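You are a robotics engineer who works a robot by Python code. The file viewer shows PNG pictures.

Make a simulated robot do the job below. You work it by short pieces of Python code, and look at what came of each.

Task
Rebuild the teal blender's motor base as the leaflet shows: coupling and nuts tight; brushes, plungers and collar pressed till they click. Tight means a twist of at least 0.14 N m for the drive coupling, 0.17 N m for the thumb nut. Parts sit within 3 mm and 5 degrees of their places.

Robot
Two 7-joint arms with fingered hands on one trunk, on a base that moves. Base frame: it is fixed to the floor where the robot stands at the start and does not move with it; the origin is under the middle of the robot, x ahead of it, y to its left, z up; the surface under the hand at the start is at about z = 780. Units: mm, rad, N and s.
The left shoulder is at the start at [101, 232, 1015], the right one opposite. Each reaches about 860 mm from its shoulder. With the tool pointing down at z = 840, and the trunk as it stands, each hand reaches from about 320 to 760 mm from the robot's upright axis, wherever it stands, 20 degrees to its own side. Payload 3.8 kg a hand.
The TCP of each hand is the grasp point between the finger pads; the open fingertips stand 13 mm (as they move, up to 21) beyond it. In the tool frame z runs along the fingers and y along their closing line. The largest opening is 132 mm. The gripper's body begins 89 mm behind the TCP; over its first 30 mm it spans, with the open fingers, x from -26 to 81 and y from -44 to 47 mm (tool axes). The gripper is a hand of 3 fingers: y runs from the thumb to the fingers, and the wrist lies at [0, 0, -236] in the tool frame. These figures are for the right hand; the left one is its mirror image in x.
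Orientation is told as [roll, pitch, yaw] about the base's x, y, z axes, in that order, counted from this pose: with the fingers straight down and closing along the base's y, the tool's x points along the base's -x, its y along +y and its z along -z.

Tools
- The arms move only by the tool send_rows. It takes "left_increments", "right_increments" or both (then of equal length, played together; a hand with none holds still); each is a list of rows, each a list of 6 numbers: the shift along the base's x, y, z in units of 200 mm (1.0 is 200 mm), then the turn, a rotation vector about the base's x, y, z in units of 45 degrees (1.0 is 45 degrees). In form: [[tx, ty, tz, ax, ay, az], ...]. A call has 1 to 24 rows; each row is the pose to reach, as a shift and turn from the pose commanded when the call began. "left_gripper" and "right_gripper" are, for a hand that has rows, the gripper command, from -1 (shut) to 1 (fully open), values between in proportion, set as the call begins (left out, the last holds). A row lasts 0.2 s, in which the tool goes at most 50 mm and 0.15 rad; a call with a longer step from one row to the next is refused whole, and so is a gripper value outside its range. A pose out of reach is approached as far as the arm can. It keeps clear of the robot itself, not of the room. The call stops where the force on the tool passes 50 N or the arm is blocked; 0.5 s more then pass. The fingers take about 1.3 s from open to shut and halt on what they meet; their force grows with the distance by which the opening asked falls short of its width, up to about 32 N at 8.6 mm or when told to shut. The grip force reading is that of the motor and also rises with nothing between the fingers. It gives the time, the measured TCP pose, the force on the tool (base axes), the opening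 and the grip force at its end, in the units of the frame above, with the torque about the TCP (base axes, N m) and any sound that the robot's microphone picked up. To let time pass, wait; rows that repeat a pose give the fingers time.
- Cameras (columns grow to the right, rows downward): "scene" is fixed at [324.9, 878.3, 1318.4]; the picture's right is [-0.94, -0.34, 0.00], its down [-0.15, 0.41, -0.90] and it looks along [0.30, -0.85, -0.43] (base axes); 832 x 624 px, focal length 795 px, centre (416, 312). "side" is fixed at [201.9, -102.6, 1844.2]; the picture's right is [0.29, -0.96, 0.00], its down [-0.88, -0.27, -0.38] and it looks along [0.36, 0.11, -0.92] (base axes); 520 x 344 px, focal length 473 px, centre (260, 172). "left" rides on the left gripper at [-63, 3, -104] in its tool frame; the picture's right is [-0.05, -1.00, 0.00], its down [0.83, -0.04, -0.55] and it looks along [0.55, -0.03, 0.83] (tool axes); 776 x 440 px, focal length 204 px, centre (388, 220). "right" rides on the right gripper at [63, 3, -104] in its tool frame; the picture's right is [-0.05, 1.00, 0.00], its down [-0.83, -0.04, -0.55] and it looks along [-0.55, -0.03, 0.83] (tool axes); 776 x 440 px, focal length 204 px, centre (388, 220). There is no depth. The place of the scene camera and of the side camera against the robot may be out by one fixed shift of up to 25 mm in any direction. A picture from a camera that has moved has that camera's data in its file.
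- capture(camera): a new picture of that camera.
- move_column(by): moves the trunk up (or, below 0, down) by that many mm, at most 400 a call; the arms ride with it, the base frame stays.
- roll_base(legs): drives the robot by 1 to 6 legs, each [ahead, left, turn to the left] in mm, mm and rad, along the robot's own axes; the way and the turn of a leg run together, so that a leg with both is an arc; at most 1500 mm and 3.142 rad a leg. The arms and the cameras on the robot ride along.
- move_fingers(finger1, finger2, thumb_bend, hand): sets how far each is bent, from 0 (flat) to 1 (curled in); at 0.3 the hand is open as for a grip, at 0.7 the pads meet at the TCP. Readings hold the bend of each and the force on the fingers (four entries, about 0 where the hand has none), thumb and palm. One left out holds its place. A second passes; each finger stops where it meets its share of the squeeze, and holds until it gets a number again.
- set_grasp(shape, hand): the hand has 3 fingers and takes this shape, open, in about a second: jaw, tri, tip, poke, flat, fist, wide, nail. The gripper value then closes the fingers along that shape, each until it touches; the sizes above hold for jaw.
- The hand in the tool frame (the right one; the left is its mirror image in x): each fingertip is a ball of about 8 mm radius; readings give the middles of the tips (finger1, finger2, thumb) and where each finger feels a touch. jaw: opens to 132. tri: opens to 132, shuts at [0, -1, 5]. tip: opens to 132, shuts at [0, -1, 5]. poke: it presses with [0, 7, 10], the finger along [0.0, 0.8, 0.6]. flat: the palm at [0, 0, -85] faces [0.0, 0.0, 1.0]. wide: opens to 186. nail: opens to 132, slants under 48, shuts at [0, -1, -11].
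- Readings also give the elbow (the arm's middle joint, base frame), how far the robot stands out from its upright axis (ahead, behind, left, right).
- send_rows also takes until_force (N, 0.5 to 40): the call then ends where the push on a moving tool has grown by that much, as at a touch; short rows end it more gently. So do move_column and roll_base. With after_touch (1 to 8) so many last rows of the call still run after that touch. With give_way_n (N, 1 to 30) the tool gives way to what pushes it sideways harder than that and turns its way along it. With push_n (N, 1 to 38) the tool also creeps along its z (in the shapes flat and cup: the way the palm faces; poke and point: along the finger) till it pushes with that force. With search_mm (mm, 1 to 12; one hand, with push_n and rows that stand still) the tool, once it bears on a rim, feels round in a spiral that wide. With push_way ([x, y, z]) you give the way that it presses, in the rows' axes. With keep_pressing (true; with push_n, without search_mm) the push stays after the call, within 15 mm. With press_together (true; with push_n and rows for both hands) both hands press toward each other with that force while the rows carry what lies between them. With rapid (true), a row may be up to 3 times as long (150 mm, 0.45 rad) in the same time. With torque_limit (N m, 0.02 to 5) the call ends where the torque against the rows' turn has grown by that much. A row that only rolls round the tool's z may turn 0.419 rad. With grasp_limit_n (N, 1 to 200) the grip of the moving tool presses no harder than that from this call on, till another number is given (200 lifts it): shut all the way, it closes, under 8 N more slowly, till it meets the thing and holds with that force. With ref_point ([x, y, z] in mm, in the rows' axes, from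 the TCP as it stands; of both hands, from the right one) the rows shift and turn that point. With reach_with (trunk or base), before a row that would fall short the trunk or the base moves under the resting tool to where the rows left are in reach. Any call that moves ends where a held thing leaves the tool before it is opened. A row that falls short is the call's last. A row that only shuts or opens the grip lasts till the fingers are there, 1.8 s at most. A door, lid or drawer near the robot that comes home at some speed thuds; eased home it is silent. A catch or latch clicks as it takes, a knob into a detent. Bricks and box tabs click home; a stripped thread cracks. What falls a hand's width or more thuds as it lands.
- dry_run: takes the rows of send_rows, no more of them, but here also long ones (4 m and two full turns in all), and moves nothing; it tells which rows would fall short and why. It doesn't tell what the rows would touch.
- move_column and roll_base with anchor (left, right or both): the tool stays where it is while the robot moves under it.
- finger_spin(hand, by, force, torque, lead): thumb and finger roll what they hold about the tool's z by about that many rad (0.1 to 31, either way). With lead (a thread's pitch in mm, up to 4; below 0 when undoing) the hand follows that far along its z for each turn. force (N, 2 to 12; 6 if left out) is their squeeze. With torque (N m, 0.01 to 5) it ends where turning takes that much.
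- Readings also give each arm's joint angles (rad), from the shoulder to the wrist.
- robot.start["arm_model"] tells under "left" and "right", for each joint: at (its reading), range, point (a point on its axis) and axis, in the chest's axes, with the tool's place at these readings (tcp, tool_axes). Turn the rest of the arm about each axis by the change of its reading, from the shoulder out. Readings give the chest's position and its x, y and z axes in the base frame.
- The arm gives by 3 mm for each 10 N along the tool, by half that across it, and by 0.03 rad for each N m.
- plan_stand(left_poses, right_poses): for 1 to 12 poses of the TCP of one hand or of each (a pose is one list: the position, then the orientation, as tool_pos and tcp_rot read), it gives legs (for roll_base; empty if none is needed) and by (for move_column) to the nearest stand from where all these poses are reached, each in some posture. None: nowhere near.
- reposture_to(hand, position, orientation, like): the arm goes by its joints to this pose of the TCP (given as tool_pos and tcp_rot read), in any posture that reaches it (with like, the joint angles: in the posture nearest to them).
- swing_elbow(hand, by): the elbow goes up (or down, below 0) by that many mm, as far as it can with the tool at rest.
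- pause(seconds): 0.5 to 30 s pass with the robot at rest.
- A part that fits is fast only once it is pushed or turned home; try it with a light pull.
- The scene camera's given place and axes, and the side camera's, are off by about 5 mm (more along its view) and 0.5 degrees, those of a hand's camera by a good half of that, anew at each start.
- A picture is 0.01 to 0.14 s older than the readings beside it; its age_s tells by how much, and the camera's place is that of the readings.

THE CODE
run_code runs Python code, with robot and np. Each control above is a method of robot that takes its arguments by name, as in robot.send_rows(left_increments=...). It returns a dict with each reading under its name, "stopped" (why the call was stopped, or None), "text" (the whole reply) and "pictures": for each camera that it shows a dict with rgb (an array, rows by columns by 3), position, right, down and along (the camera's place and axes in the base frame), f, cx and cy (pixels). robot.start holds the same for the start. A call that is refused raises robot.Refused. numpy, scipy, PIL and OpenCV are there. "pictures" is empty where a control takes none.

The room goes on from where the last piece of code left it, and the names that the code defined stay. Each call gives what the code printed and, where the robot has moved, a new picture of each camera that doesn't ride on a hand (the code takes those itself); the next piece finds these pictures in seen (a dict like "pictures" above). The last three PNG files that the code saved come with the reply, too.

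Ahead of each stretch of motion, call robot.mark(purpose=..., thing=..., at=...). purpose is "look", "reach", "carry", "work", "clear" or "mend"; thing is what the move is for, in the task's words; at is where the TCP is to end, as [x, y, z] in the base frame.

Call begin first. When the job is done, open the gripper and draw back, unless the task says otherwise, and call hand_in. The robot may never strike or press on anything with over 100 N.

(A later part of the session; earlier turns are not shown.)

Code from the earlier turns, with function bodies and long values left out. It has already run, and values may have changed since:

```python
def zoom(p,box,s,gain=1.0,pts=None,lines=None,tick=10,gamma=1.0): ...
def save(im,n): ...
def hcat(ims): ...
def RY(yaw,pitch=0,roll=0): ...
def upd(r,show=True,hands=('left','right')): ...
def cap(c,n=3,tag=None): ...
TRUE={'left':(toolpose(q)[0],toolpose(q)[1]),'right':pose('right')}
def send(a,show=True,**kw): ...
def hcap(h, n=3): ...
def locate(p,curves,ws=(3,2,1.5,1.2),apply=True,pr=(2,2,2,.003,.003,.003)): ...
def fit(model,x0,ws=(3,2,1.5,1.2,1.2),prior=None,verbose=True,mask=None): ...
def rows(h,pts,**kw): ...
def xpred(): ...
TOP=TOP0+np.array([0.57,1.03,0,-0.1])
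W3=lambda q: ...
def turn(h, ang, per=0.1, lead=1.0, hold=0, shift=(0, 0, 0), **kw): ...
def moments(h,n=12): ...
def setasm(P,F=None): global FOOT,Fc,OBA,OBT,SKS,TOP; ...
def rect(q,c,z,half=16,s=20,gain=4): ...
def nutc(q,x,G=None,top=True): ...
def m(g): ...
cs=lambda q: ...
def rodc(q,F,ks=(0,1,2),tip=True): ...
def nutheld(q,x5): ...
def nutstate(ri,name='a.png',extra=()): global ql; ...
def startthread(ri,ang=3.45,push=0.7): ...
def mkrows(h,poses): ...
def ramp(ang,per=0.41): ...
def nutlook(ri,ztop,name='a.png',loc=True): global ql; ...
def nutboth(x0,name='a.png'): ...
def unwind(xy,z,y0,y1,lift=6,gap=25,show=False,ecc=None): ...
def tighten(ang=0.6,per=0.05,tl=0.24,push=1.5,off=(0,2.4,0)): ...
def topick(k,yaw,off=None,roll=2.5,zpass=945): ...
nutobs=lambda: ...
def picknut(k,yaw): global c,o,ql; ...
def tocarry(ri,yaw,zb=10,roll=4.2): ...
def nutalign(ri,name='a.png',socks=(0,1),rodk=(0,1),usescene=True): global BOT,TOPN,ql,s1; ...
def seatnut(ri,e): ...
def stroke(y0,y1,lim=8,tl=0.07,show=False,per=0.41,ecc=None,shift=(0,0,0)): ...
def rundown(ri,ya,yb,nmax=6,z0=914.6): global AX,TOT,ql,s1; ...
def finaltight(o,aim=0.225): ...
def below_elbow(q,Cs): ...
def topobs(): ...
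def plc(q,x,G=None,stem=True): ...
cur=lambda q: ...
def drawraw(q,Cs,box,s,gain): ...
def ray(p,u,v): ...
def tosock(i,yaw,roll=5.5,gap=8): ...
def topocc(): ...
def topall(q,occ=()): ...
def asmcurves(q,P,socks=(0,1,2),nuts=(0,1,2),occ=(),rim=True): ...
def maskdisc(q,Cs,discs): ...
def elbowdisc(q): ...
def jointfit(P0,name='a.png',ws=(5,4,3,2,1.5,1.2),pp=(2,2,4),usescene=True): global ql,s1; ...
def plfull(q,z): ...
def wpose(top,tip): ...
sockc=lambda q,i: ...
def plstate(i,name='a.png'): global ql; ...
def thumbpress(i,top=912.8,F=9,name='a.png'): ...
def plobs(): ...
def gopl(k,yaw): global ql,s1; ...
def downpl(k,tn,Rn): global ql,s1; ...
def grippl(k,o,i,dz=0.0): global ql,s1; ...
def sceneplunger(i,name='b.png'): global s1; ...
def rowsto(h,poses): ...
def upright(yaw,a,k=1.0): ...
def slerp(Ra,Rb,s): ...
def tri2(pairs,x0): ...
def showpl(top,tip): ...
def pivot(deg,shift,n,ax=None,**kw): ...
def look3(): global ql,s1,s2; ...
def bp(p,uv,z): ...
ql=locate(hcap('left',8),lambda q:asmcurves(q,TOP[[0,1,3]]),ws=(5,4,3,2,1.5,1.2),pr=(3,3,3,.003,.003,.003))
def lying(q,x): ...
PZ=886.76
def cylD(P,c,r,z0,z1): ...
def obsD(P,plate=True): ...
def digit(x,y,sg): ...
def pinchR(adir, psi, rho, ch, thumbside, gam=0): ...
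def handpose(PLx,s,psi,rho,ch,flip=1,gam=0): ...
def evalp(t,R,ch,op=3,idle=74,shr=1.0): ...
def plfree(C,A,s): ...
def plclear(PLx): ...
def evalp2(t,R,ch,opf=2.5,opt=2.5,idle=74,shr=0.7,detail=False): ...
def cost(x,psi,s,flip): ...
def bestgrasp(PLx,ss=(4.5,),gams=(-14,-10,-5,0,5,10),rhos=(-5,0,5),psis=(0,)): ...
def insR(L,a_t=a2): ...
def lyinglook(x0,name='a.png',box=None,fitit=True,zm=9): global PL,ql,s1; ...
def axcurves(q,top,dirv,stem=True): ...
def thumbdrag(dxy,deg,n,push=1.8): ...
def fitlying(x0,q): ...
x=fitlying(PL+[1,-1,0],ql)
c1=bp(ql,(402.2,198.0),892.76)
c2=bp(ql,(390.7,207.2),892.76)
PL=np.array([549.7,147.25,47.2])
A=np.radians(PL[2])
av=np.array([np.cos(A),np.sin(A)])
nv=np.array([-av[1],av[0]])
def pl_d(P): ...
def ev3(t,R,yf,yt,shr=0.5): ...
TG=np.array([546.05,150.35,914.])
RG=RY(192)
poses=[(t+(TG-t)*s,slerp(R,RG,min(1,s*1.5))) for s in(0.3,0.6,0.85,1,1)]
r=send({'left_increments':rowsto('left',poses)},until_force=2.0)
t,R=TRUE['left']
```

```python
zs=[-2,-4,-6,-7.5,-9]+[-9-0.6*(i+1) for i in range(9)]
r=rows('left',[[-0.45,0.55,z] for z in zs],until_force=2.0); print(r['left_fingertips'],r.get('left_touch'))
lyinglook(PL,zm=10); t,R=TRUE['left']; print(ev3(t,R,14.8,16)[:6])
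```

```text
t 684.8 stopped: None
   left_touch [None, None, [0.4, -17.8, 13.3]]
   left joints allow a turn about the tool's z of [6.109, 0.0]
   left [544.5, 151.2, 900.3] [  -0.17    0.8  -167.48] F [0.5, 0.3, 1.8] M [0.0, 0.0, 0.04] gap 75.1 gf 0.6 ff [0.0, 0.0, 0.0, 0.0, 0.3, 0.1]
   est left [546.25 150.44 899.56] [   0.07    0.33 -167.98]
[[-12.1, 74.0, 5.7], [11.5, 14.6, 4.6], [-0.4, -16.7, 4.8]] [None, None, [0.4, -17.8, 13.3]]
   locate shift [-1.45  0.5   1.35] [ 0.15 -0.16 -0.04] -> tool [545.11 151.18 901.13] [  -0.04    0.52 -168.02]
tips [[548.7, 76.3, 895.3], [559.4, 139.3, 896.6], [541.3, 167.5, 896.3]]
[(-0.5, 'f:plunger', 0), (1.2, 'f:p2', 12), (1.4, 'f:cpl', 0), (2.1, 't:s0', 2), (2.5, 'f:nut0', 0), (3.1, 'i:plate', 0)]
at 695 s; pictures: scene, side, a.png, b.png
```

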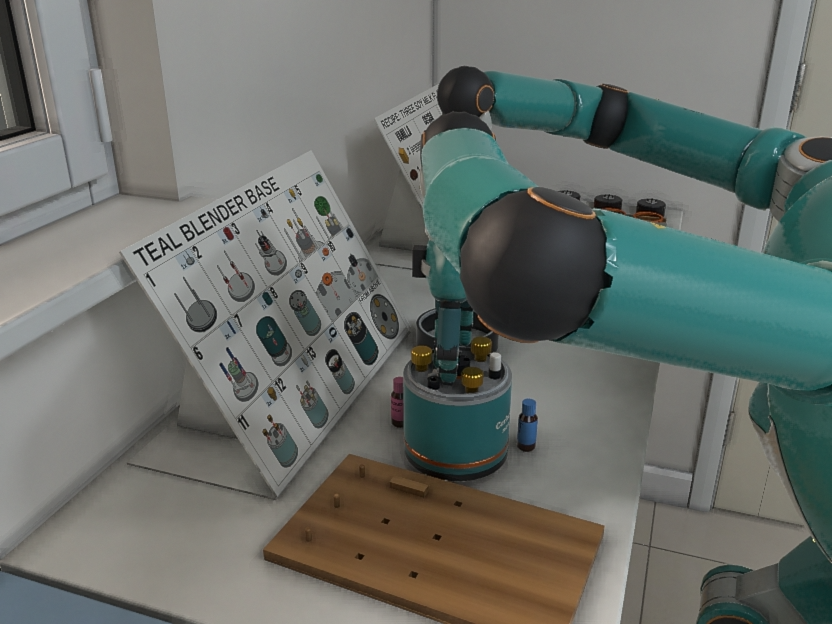

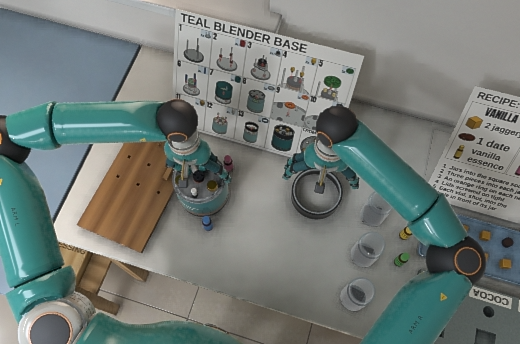

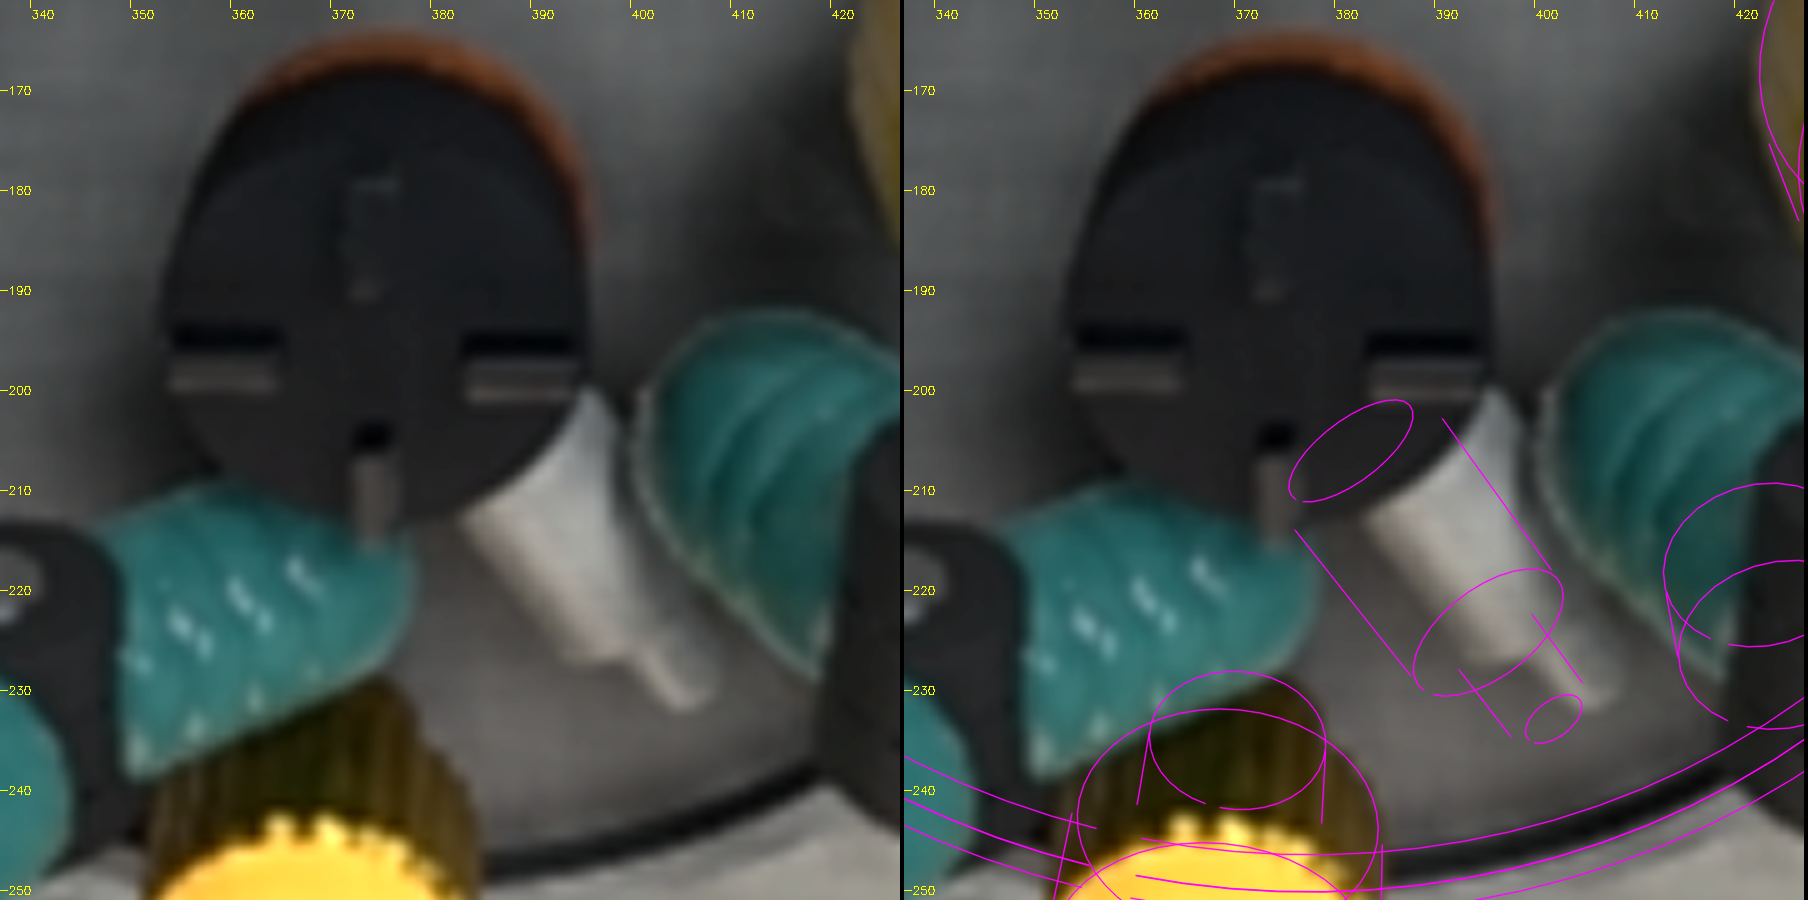

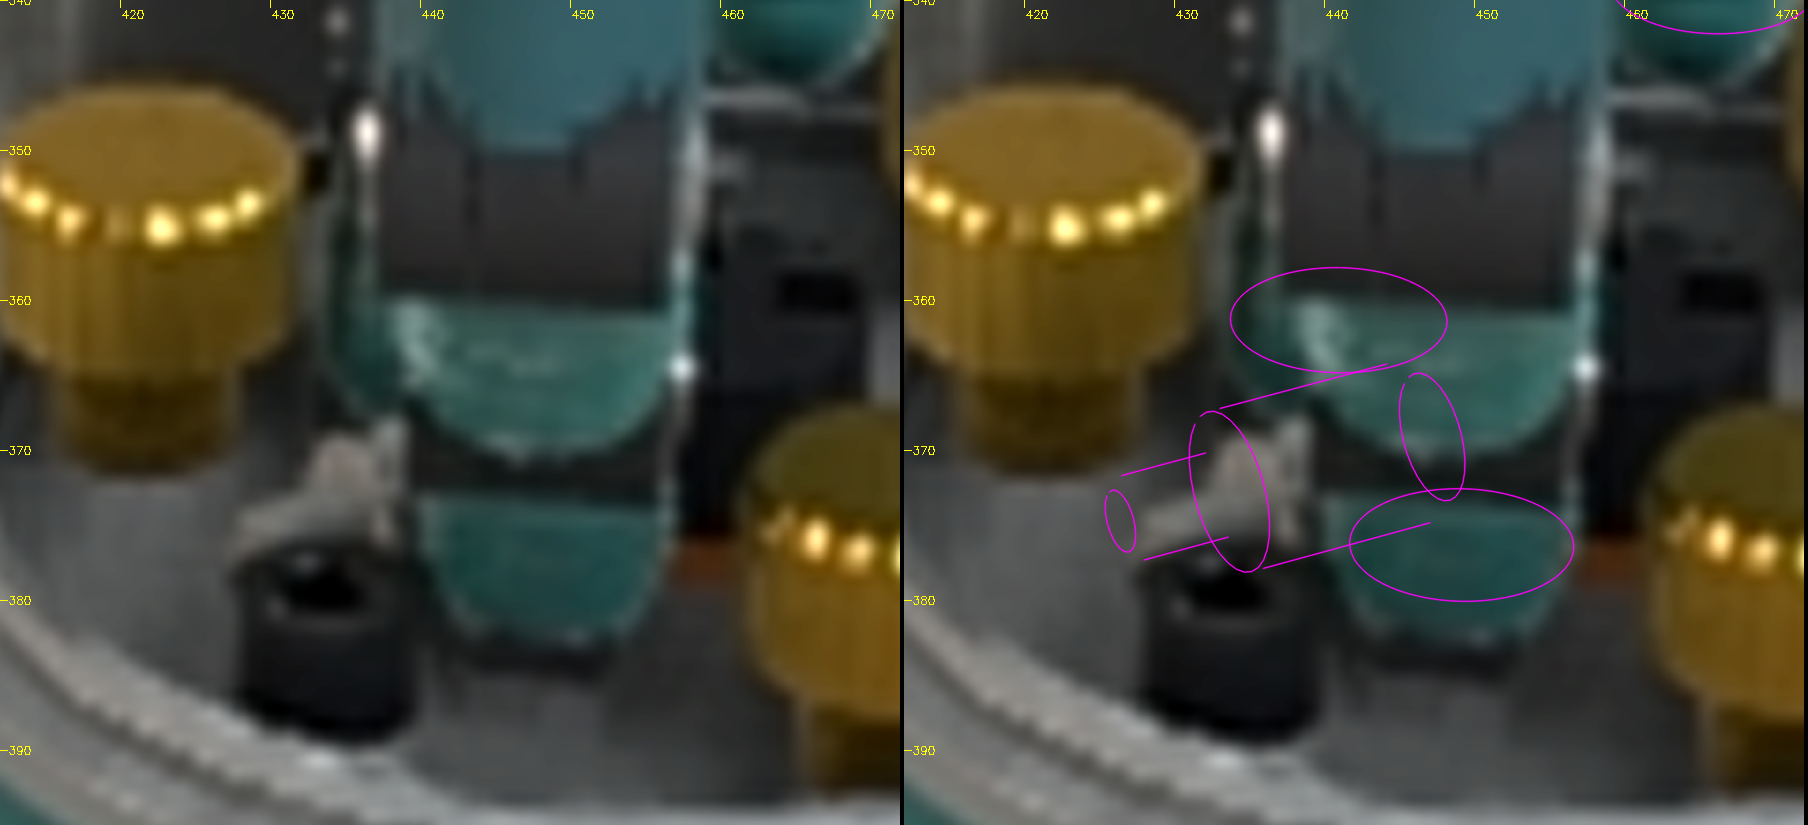

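```python
r=rows('left',[[0.1,0,0.15]],grasp_limit_n=7); print(r['left_fingertips'],r['left_bend'],r.get('left_touch'))
r=robot.move_fingers(finger2=0.70,thumb_bend=0.70,hand='left'); upd(r,True,['left']); print(r['left_fingertips'],r['left_bend'],r.get('left_touch'))
PL=np.r_[547.3,149.5,46.]; lyinglook(PL,zm=10)
```

```text
t 698.2 stopped: None
   left joints allow a turn about the tool's z of [6.109, 0.0]
   left [544.3, 151.2, 900.3] [  -0.23    0.8  -167.53] F [-0.2, 1.1, 5.8] M [0.03, 0.02, 0.0] gap 75.1 gf 0.1 ff [0.0, 0.0, 0.0, 0.0, 0.1, 0.0]
   est left [545.21 151.18 901.28] [  -0.04    0.52 -168.02]
[[-12.1, 74.0, 5.7], [11.5, 14.6, 4.6], [-0.4, -16.7, 4.8]] [0.3, 0.66, 0.66] None
t 699.8 stopped: None
   left_mean force [-0.23, 0.19, 3.93]
   right_mean force [-0.08, 0.11, -0.07]
   left [544.3, 151.1, 900.3] [  -0.23    0.8  -167.53] F [0.1, -0.5, 5.2] M [0.01, 0.01, 0.01] gap 69.3 gf 0.1 ff [0.0, 0.1, 0.0, 0.0, 0.0, 0.0]
[[-12.1, 74.0, 5.7], [11.5, 7.9, 5.1], [0.0, -9.3, 3.4]] [0.3, 0.7, 0.69] None
   locate shift [-0.1   0.02 -0.2 ] [-0.03 -0.03  0.06] -> tool [545.15 151.2  901.11] [  -0.01    0.55 -167.96]
tips [[548.8, 76.3, 895.3], [558.1, 145.9, 896.1], [543.2, 160.3, 897.7]]
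at 700 s; pictures: scene, side, a.png, b.png
```

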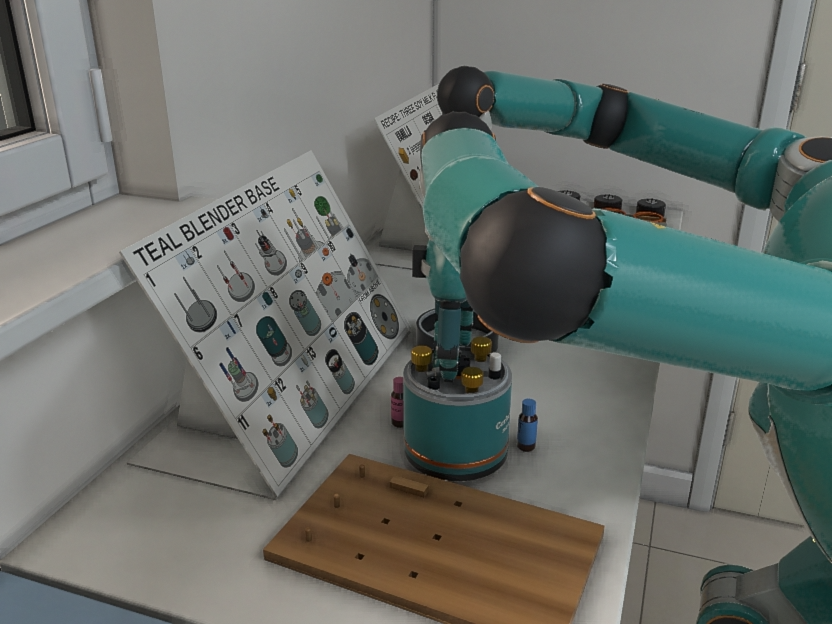

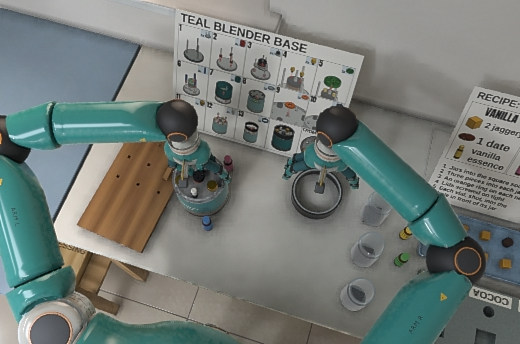

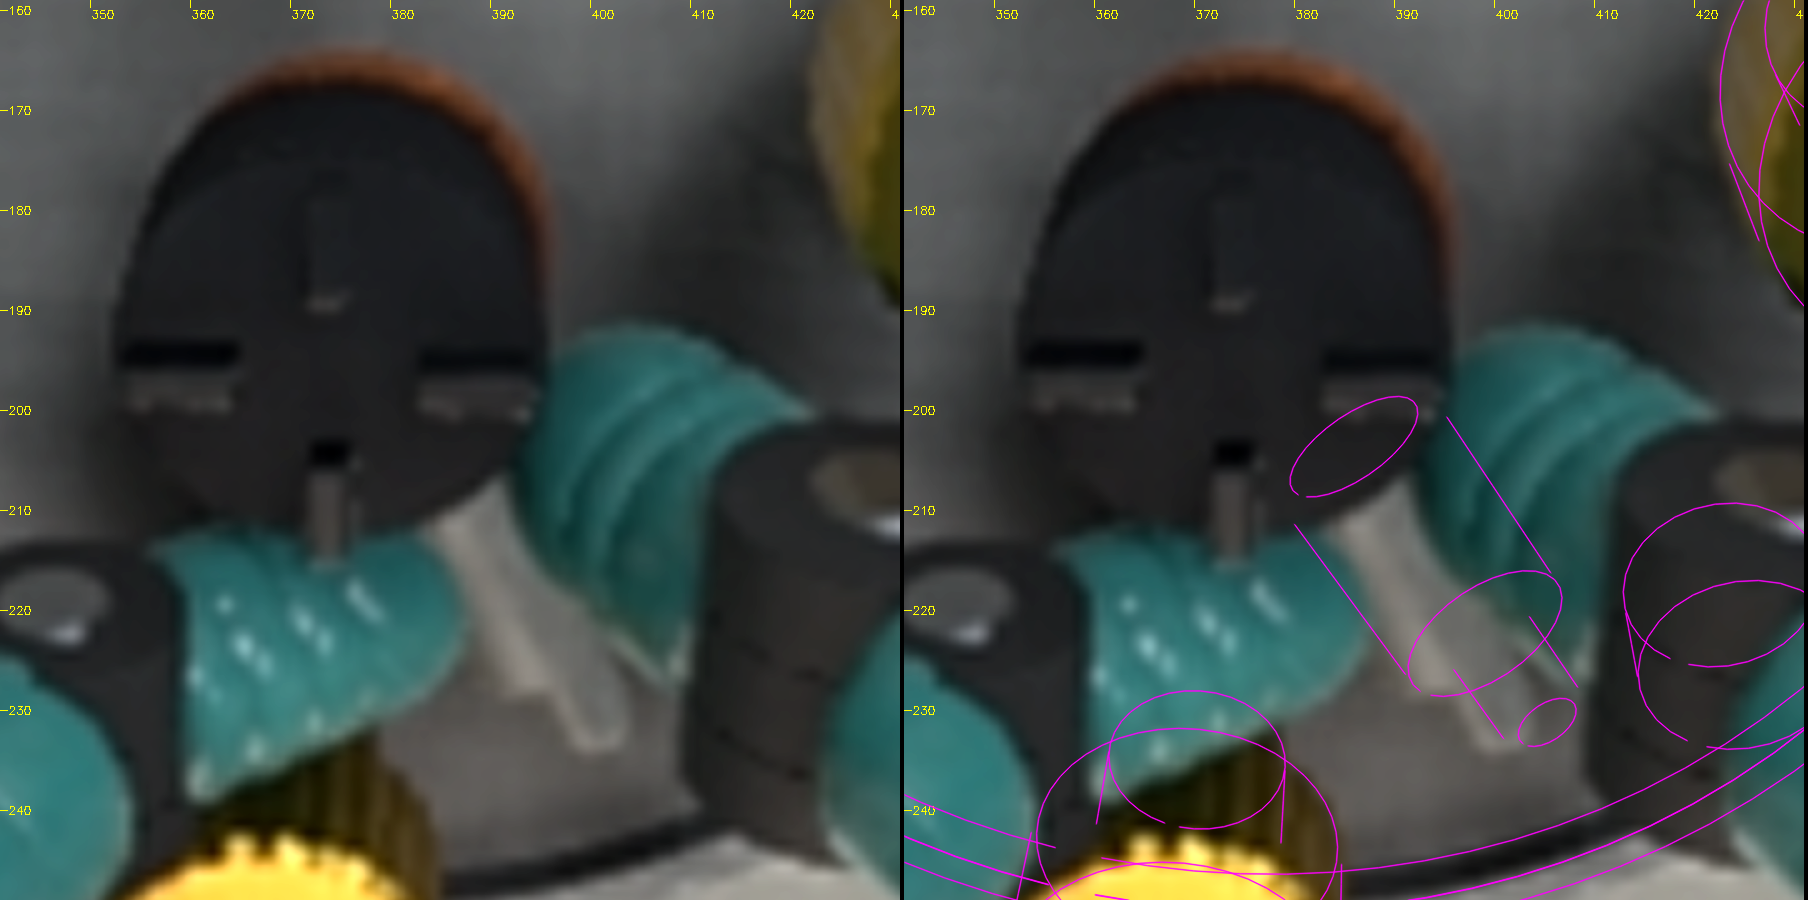

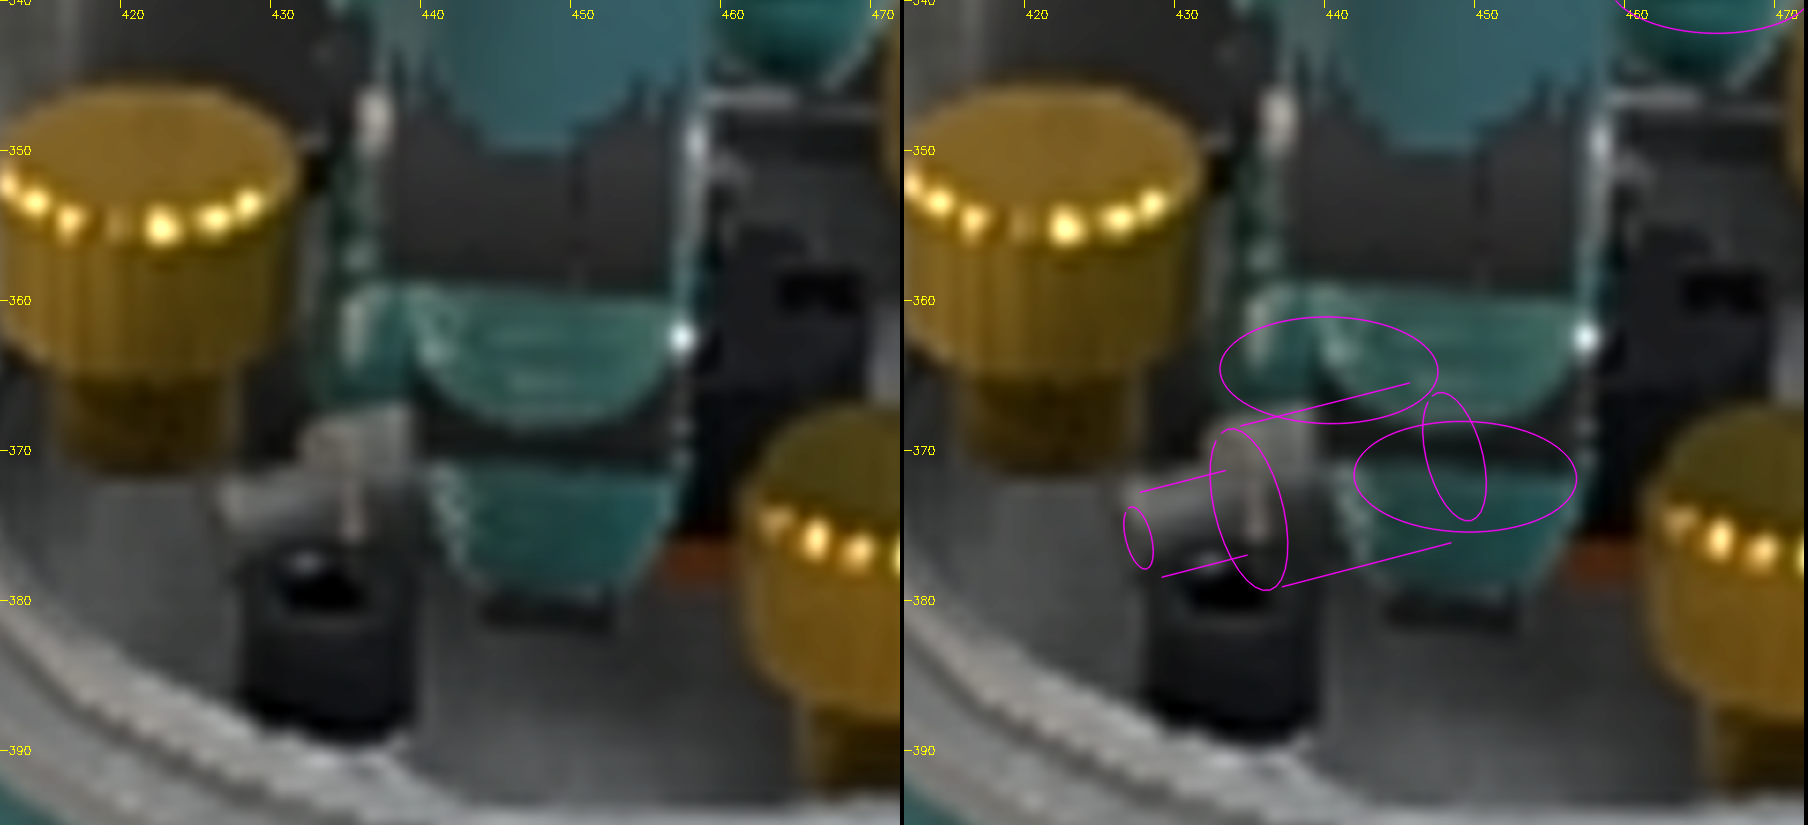

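```python
ql=locate(hcap('left',10),lambda q:asmcurves(q,TOP[[0,1,3]]),ws=(3,2,1.5,1.2),pr=(2,2,2,.002,.002,.002)); s1=cap('scene',10); t,R=TRUE['left']
tip,f=tri2([(ql,(400.8,232.6)),(s1,(427.3,374.2))],np.r_[568,165,893]); print(tip,f)
print(bp(ql,(400.8,232.6),892.76),bp(ql,(391,228.3),892.76))
PL=np.r_[547.0,149.0,38.5]
bx=(370,190,420,245); b2=(420,355,462,390)
def sph(q,c,r):
    d=c-q['position']; d/=np.linalg.norm(d); e1=np.cross(d,[0,0,1.]); e1/=np.linalg.norm(e1); e2=np.cross(d,e1); a=np.linspace(0,2*np.pi,40)
    return c+r*(np.outer(np.cos(a),e1)+np.outer(np.sin(a),e2))
T=[t+R@np.array(p) for p in ([12,8.7,5],[0,-9.2,4.2])]
save(hcat([zoom(ql,bx,16,2.2),drawraw(ql,lying(ql,PL)+[sph(ql,c,8) for c in T],bx,16,2.2)]),'a.png')
save(hcat([zoom(s1,b2,22,2.2),drawraw(s1,lying(s1,PL)+[sph(s1,c,8) for c in T],b2,22,2.2)]),'b.png')
A=np.radians(PL[2]); av=np.array([np.cos(A),np.sin(A)]); nv=np.array([-av[1],av[0]])
for c in T: print((c[:2]-PL[:2])@av,(c[:2]-PL[:2])@nv,c[2]-892.76)
```

```text
locate shift [-0.04  0.03 -0.01] [-0.02 -0.02  0.01] -> tool [545.14 151.2  901.12] [   0.02    0.56 -167.96]
[566.87 165.41 893.22] [ 0.05 -0.17 -0.21 -0.18]
[567.36 165.55] [565.48 157.88]
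6.818872861508625 -10.282814075267458 3.4871559349496692
4.0481610106816674 11.105398828439464 4.1634481334007205
at 700 s; pictures: a.png, b.png
```

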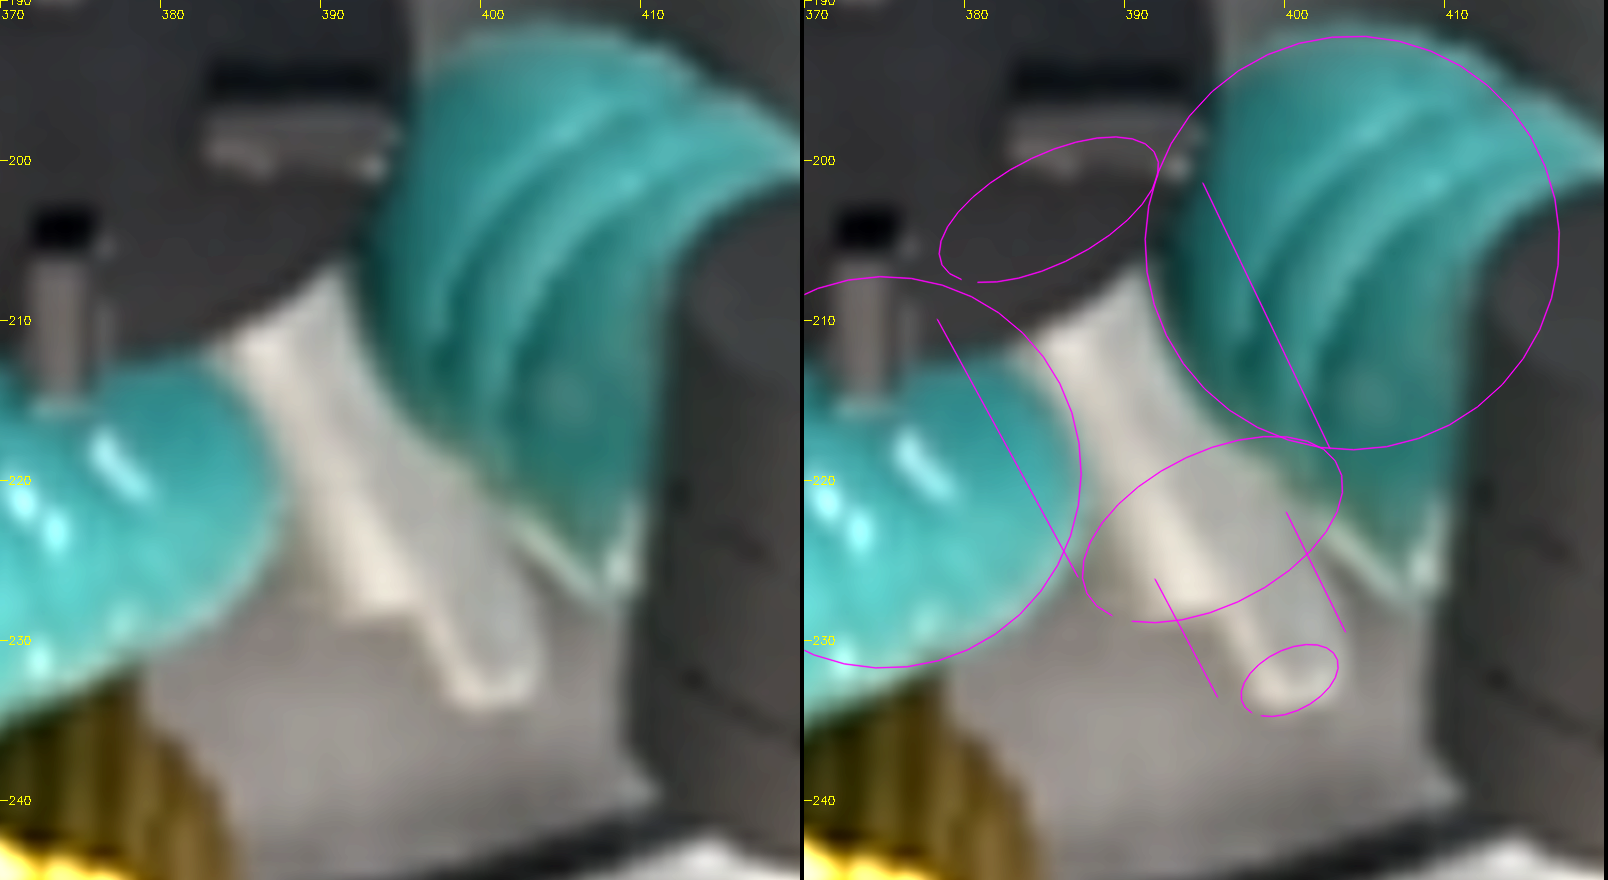

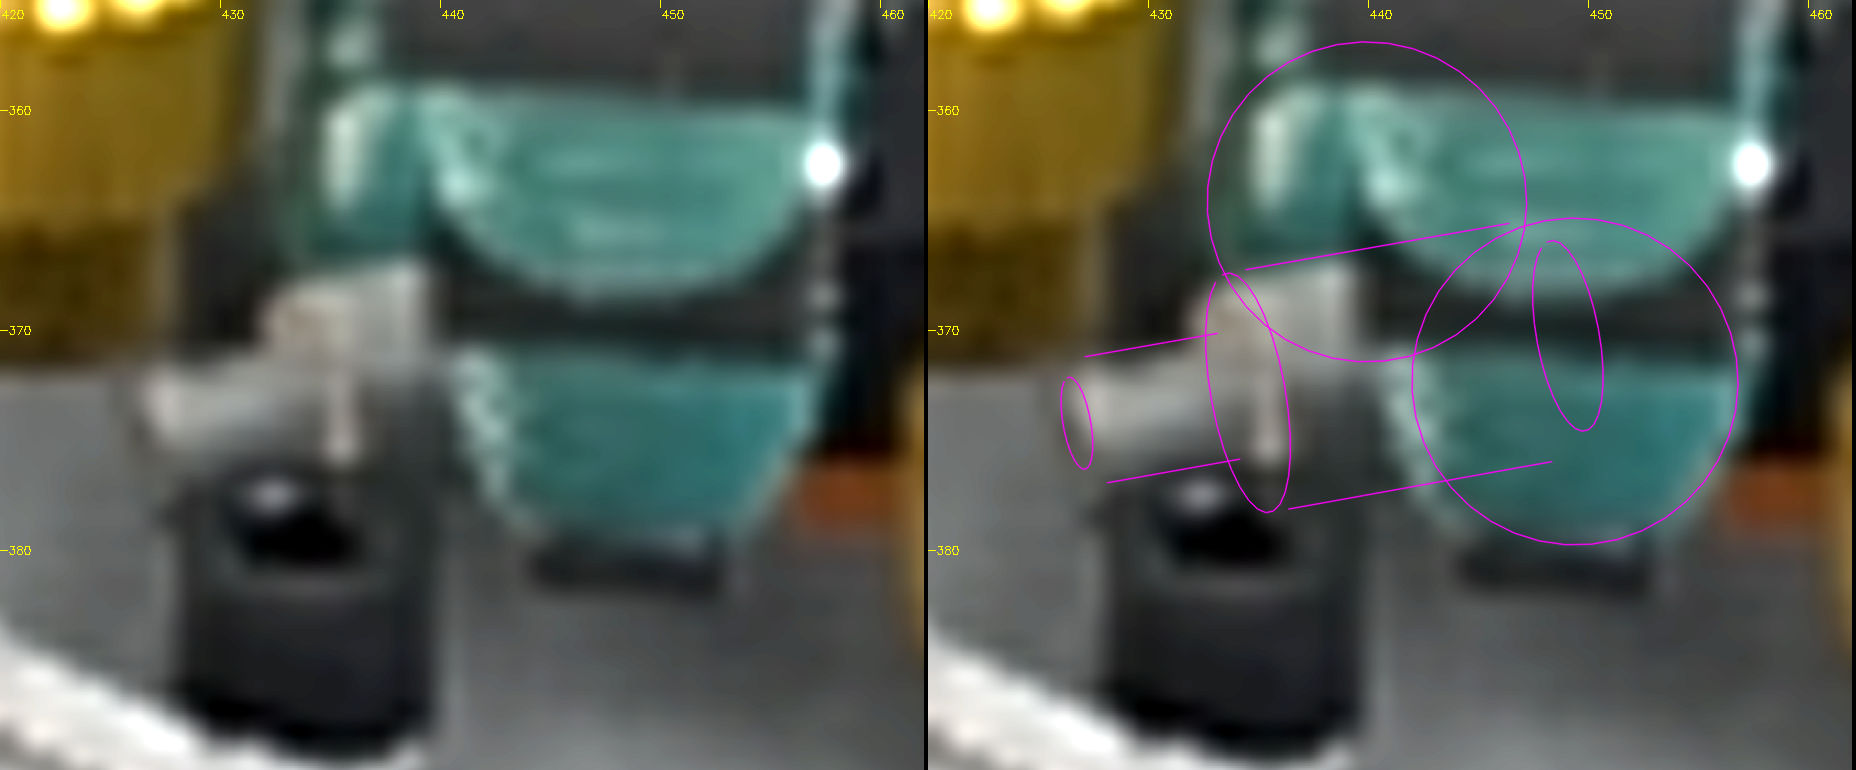

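```python
r=robot.move_fingers(finger2=0.715,thumb_bend=0.715,hand='left'); upd(r,True,['left']); print(r['left_fingertips'],r['left_bend'],r.get('left_touch'))
def closeview(PLx=None):
    global ql,s1
    ql=locate(hcap('left',6),lambda q:asmcurves(q,TOP[[0,1,3]]),ws=(3,2,1.5,1.2),pr=(2,2,2,.002,.002,.002)); s1=cap('scene',6)
    bx=(365,188,420,245); b2=(418,340,465,390)
    save(hcat([zoom(ql,bx,15,2.0),zoom(s1,b2,17,2.0)]),'a.png')
closeview()
```

```text
t 701.4 stopped: None
   left_mean force [0.37, 0.32, 2.24]
   left_touch [None, [8.8, 2.8, 7.9], [1.3, -4.6, 6.5]]
   right_mean force [-0.14, -0.11, -0.12]
   left [544.6, 151.2, 900.0] [  -0.17    0.8  -167.53] F [0.2, 0.4, 0.7] M [-0.02, 0.05, 0.01] gap 67.4 gf 0.9 ff [0.1, 0.9, 0.0, 0.1, 0.7, 0.0]
[[-12.1, 74.0, 5.7], [11.8, 5.7, 4.4], [-0.1, -8.6, 2.7]] [0.3, 0.71, 0.7] [None, [8.8, 2.8, 7.9], [1.3, -4.6, 6.5]]
   locate shift [ 0.33  0.08 -0.18] [0.   0.02 0.04] -> tool [545.41 151.32 900.93] [   0.01    0.54 -167.92]
at 702 s; pictures: scene, side, a.png
```

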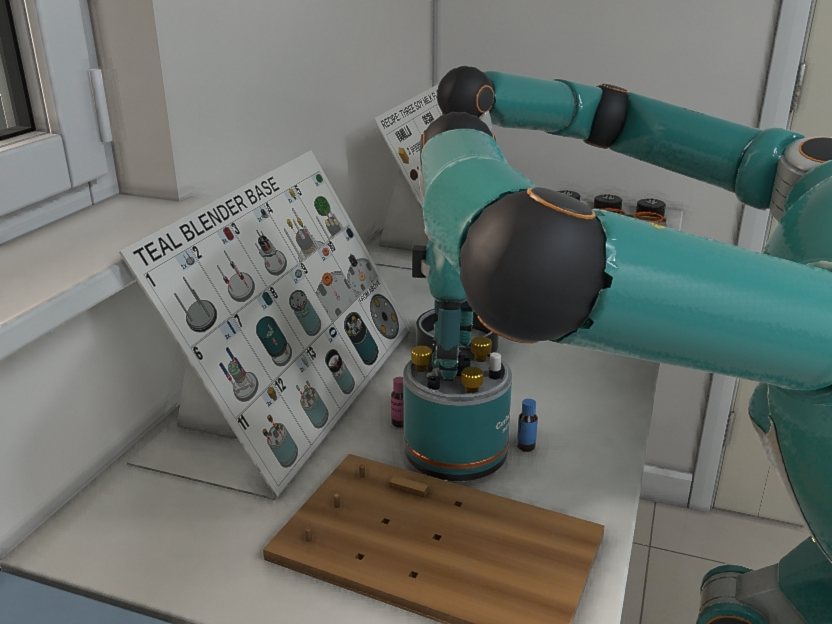

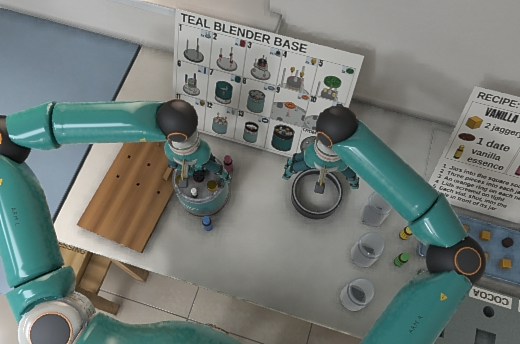

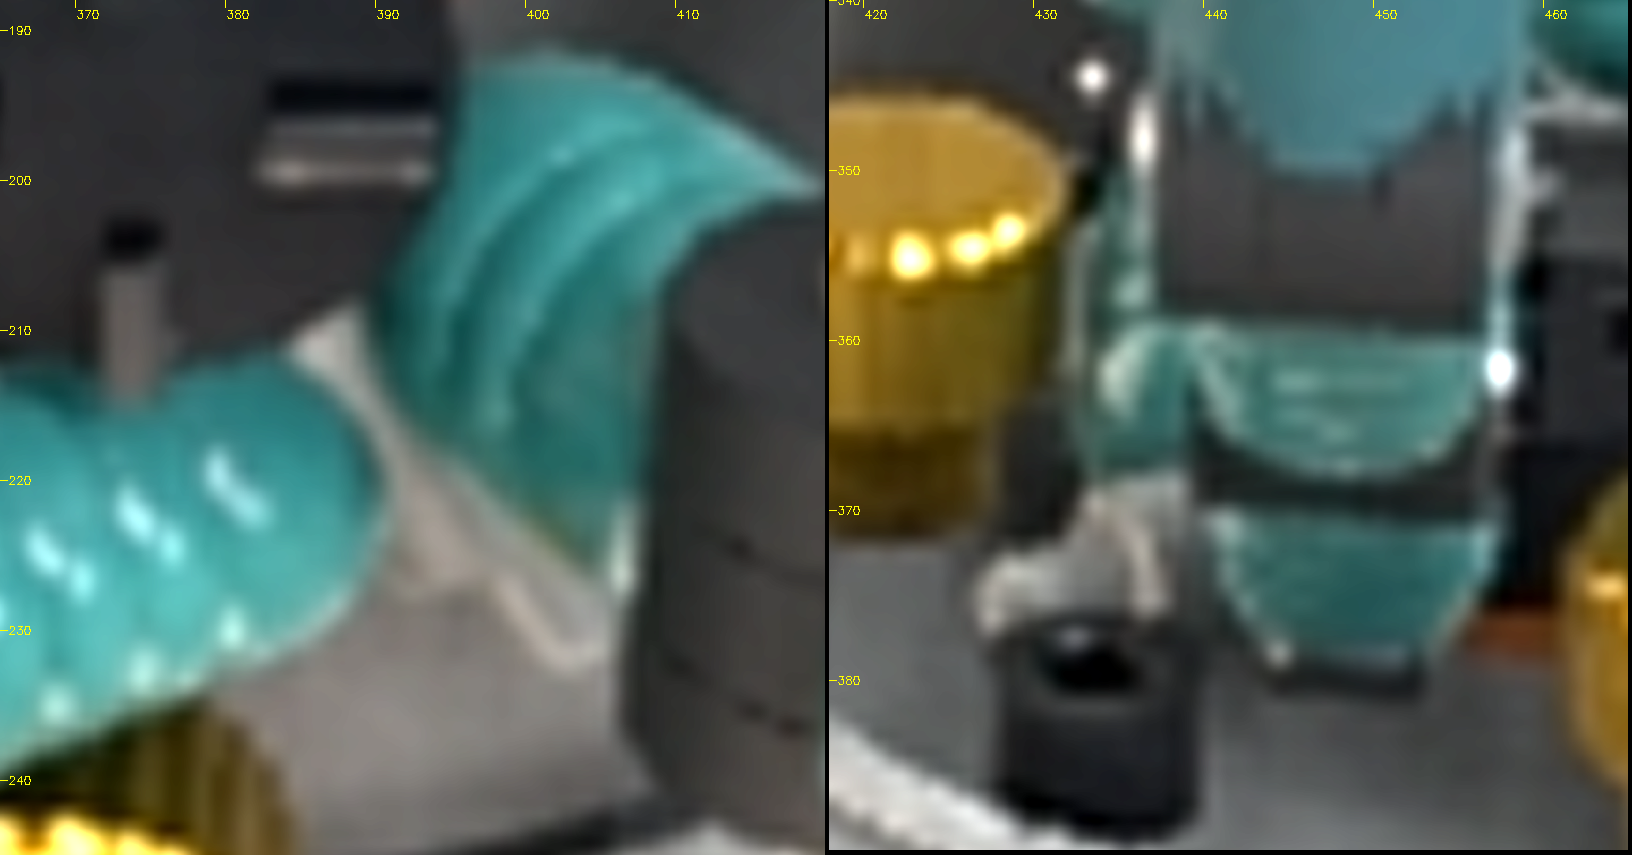

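```python
r=robot.move_fingers(finger2=0.735,thumb_bend=0.735,hand='left'); upd(r,True,['left']); print(r['left_fingertips'],r['left_bend'],r.get('left_touch'))
closeview()
```

```text
t 702.5 stopped: None
   left_mean force [0.11, 1.22, 0.97]
   left_touch [None, [8.7, 4.4, 6.9], [0.7, -1.4, 3.4]]
   right_mean force [-0.11, -0.1, -0.28]
   left [545.7, 151.0, 900.0] [  -0.23    0.8  -167.53] F [0.3, 2.3, 0.3] M [0.04, 0.02, 0.02] gap 64.3 gf 4.6 ff [0.0, 5.1, 0.1, 0.2, 5.7, 0.0]
[[-12.1, 74.0, 5.7], [11.8, 5.7, 4.4], [0.2, -4.1, 1.9]] [0.3, 0.71, 0.72] [None, [8.7, 4.4, 6.9], [0.7, -1.4, 3.4]]
   locate shift [-0.14  0.78 -0.97] [-0.   -0.03 -0.01] -> tool [545.32 152.08 900.  ] [   0.02    0.57 -167.93]
at 703 s; pictures: scene, side, a.png
```

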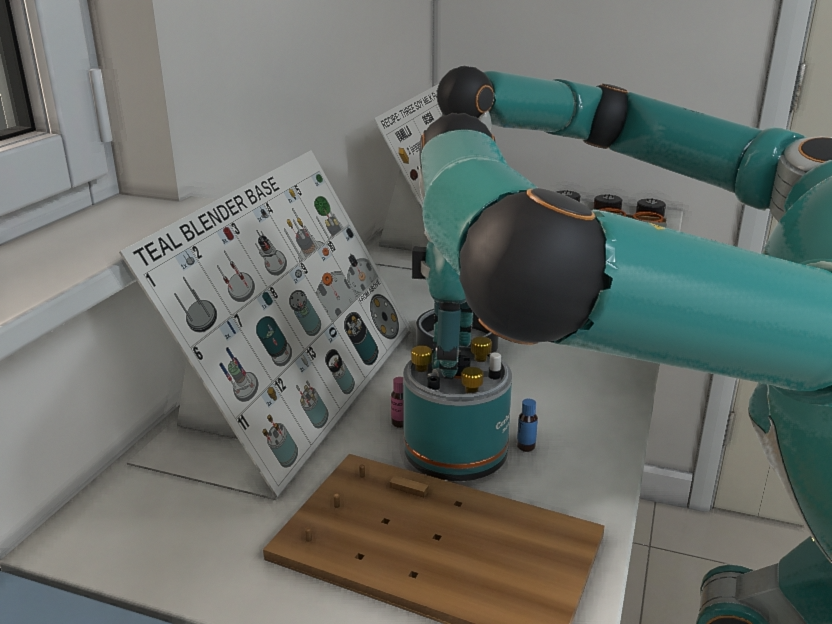

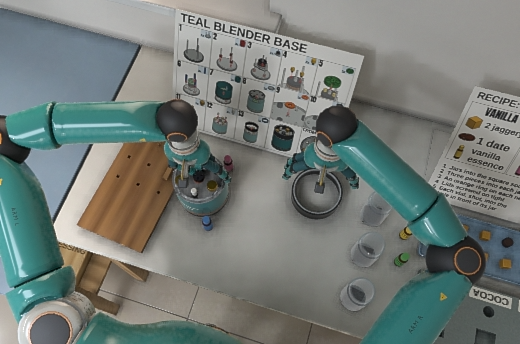

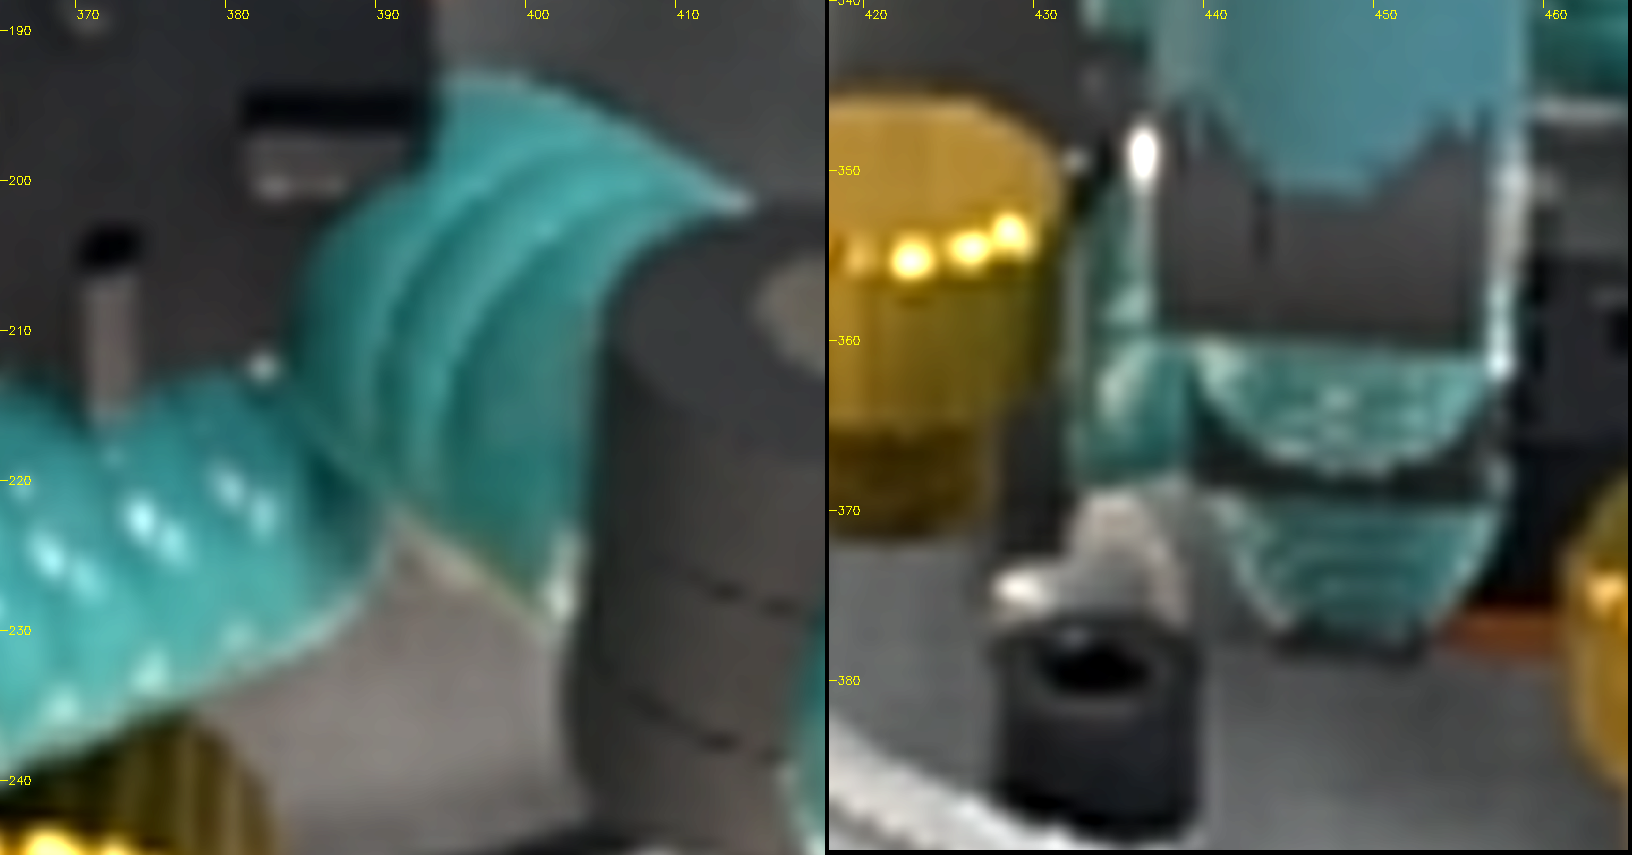

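```python
t,R=TRUE['left']; robot.mark(purpose='mend',thing='plunger',at=[float(t[0]),float(t[1]),float(t[2]+7)])
r=rows('left',[[0.1,0.5,0.5],[0.3,0.9,1.5],[0.5,1.0,3],[0.6,1.0,5],[0.6,1.0,7]]); print(r['left_fingertips'],r['left_bend'],r.get('left_touch'))
closeview()
```

```text
t 703.8 stopped: None
   left_touch [None, [9.0, 5.2, 7.8], [1.7, -0.6, 5.0]]
   left joints allow a turn about the tool's z of [5.934, 0.0]
   left [546.7, 151.2, 905.7] [  -0.17    0.8  -167.53] F [0.5, -0.8, -0.4] M [0.02, 0.02, 0.02] gap 63.1 gf 5.6 ff [0.0, 6.4, 0.1, 0.0, 5.4, 0.0]
   est left [545.93 153.06 906.98] [   0.02    0.57 -167.93]
[[-12.1, 74.0, 5.7], [11.3, 7.3, 4.1], [0.1, -2.9, 1.7]] [0.3, 0.71, 0.73] [None, [9.0, 5.2, 7.8], [1.7, -0.6, 5.0]]
   locate shift [ 0.88 -0.73 -0.06] [-0.02  0.08 -0.06] -> tool [546.67 152.22 906.83] [   0.02    0.49 -167.99]
at 704 s; pictures: scene, side, a.png
```

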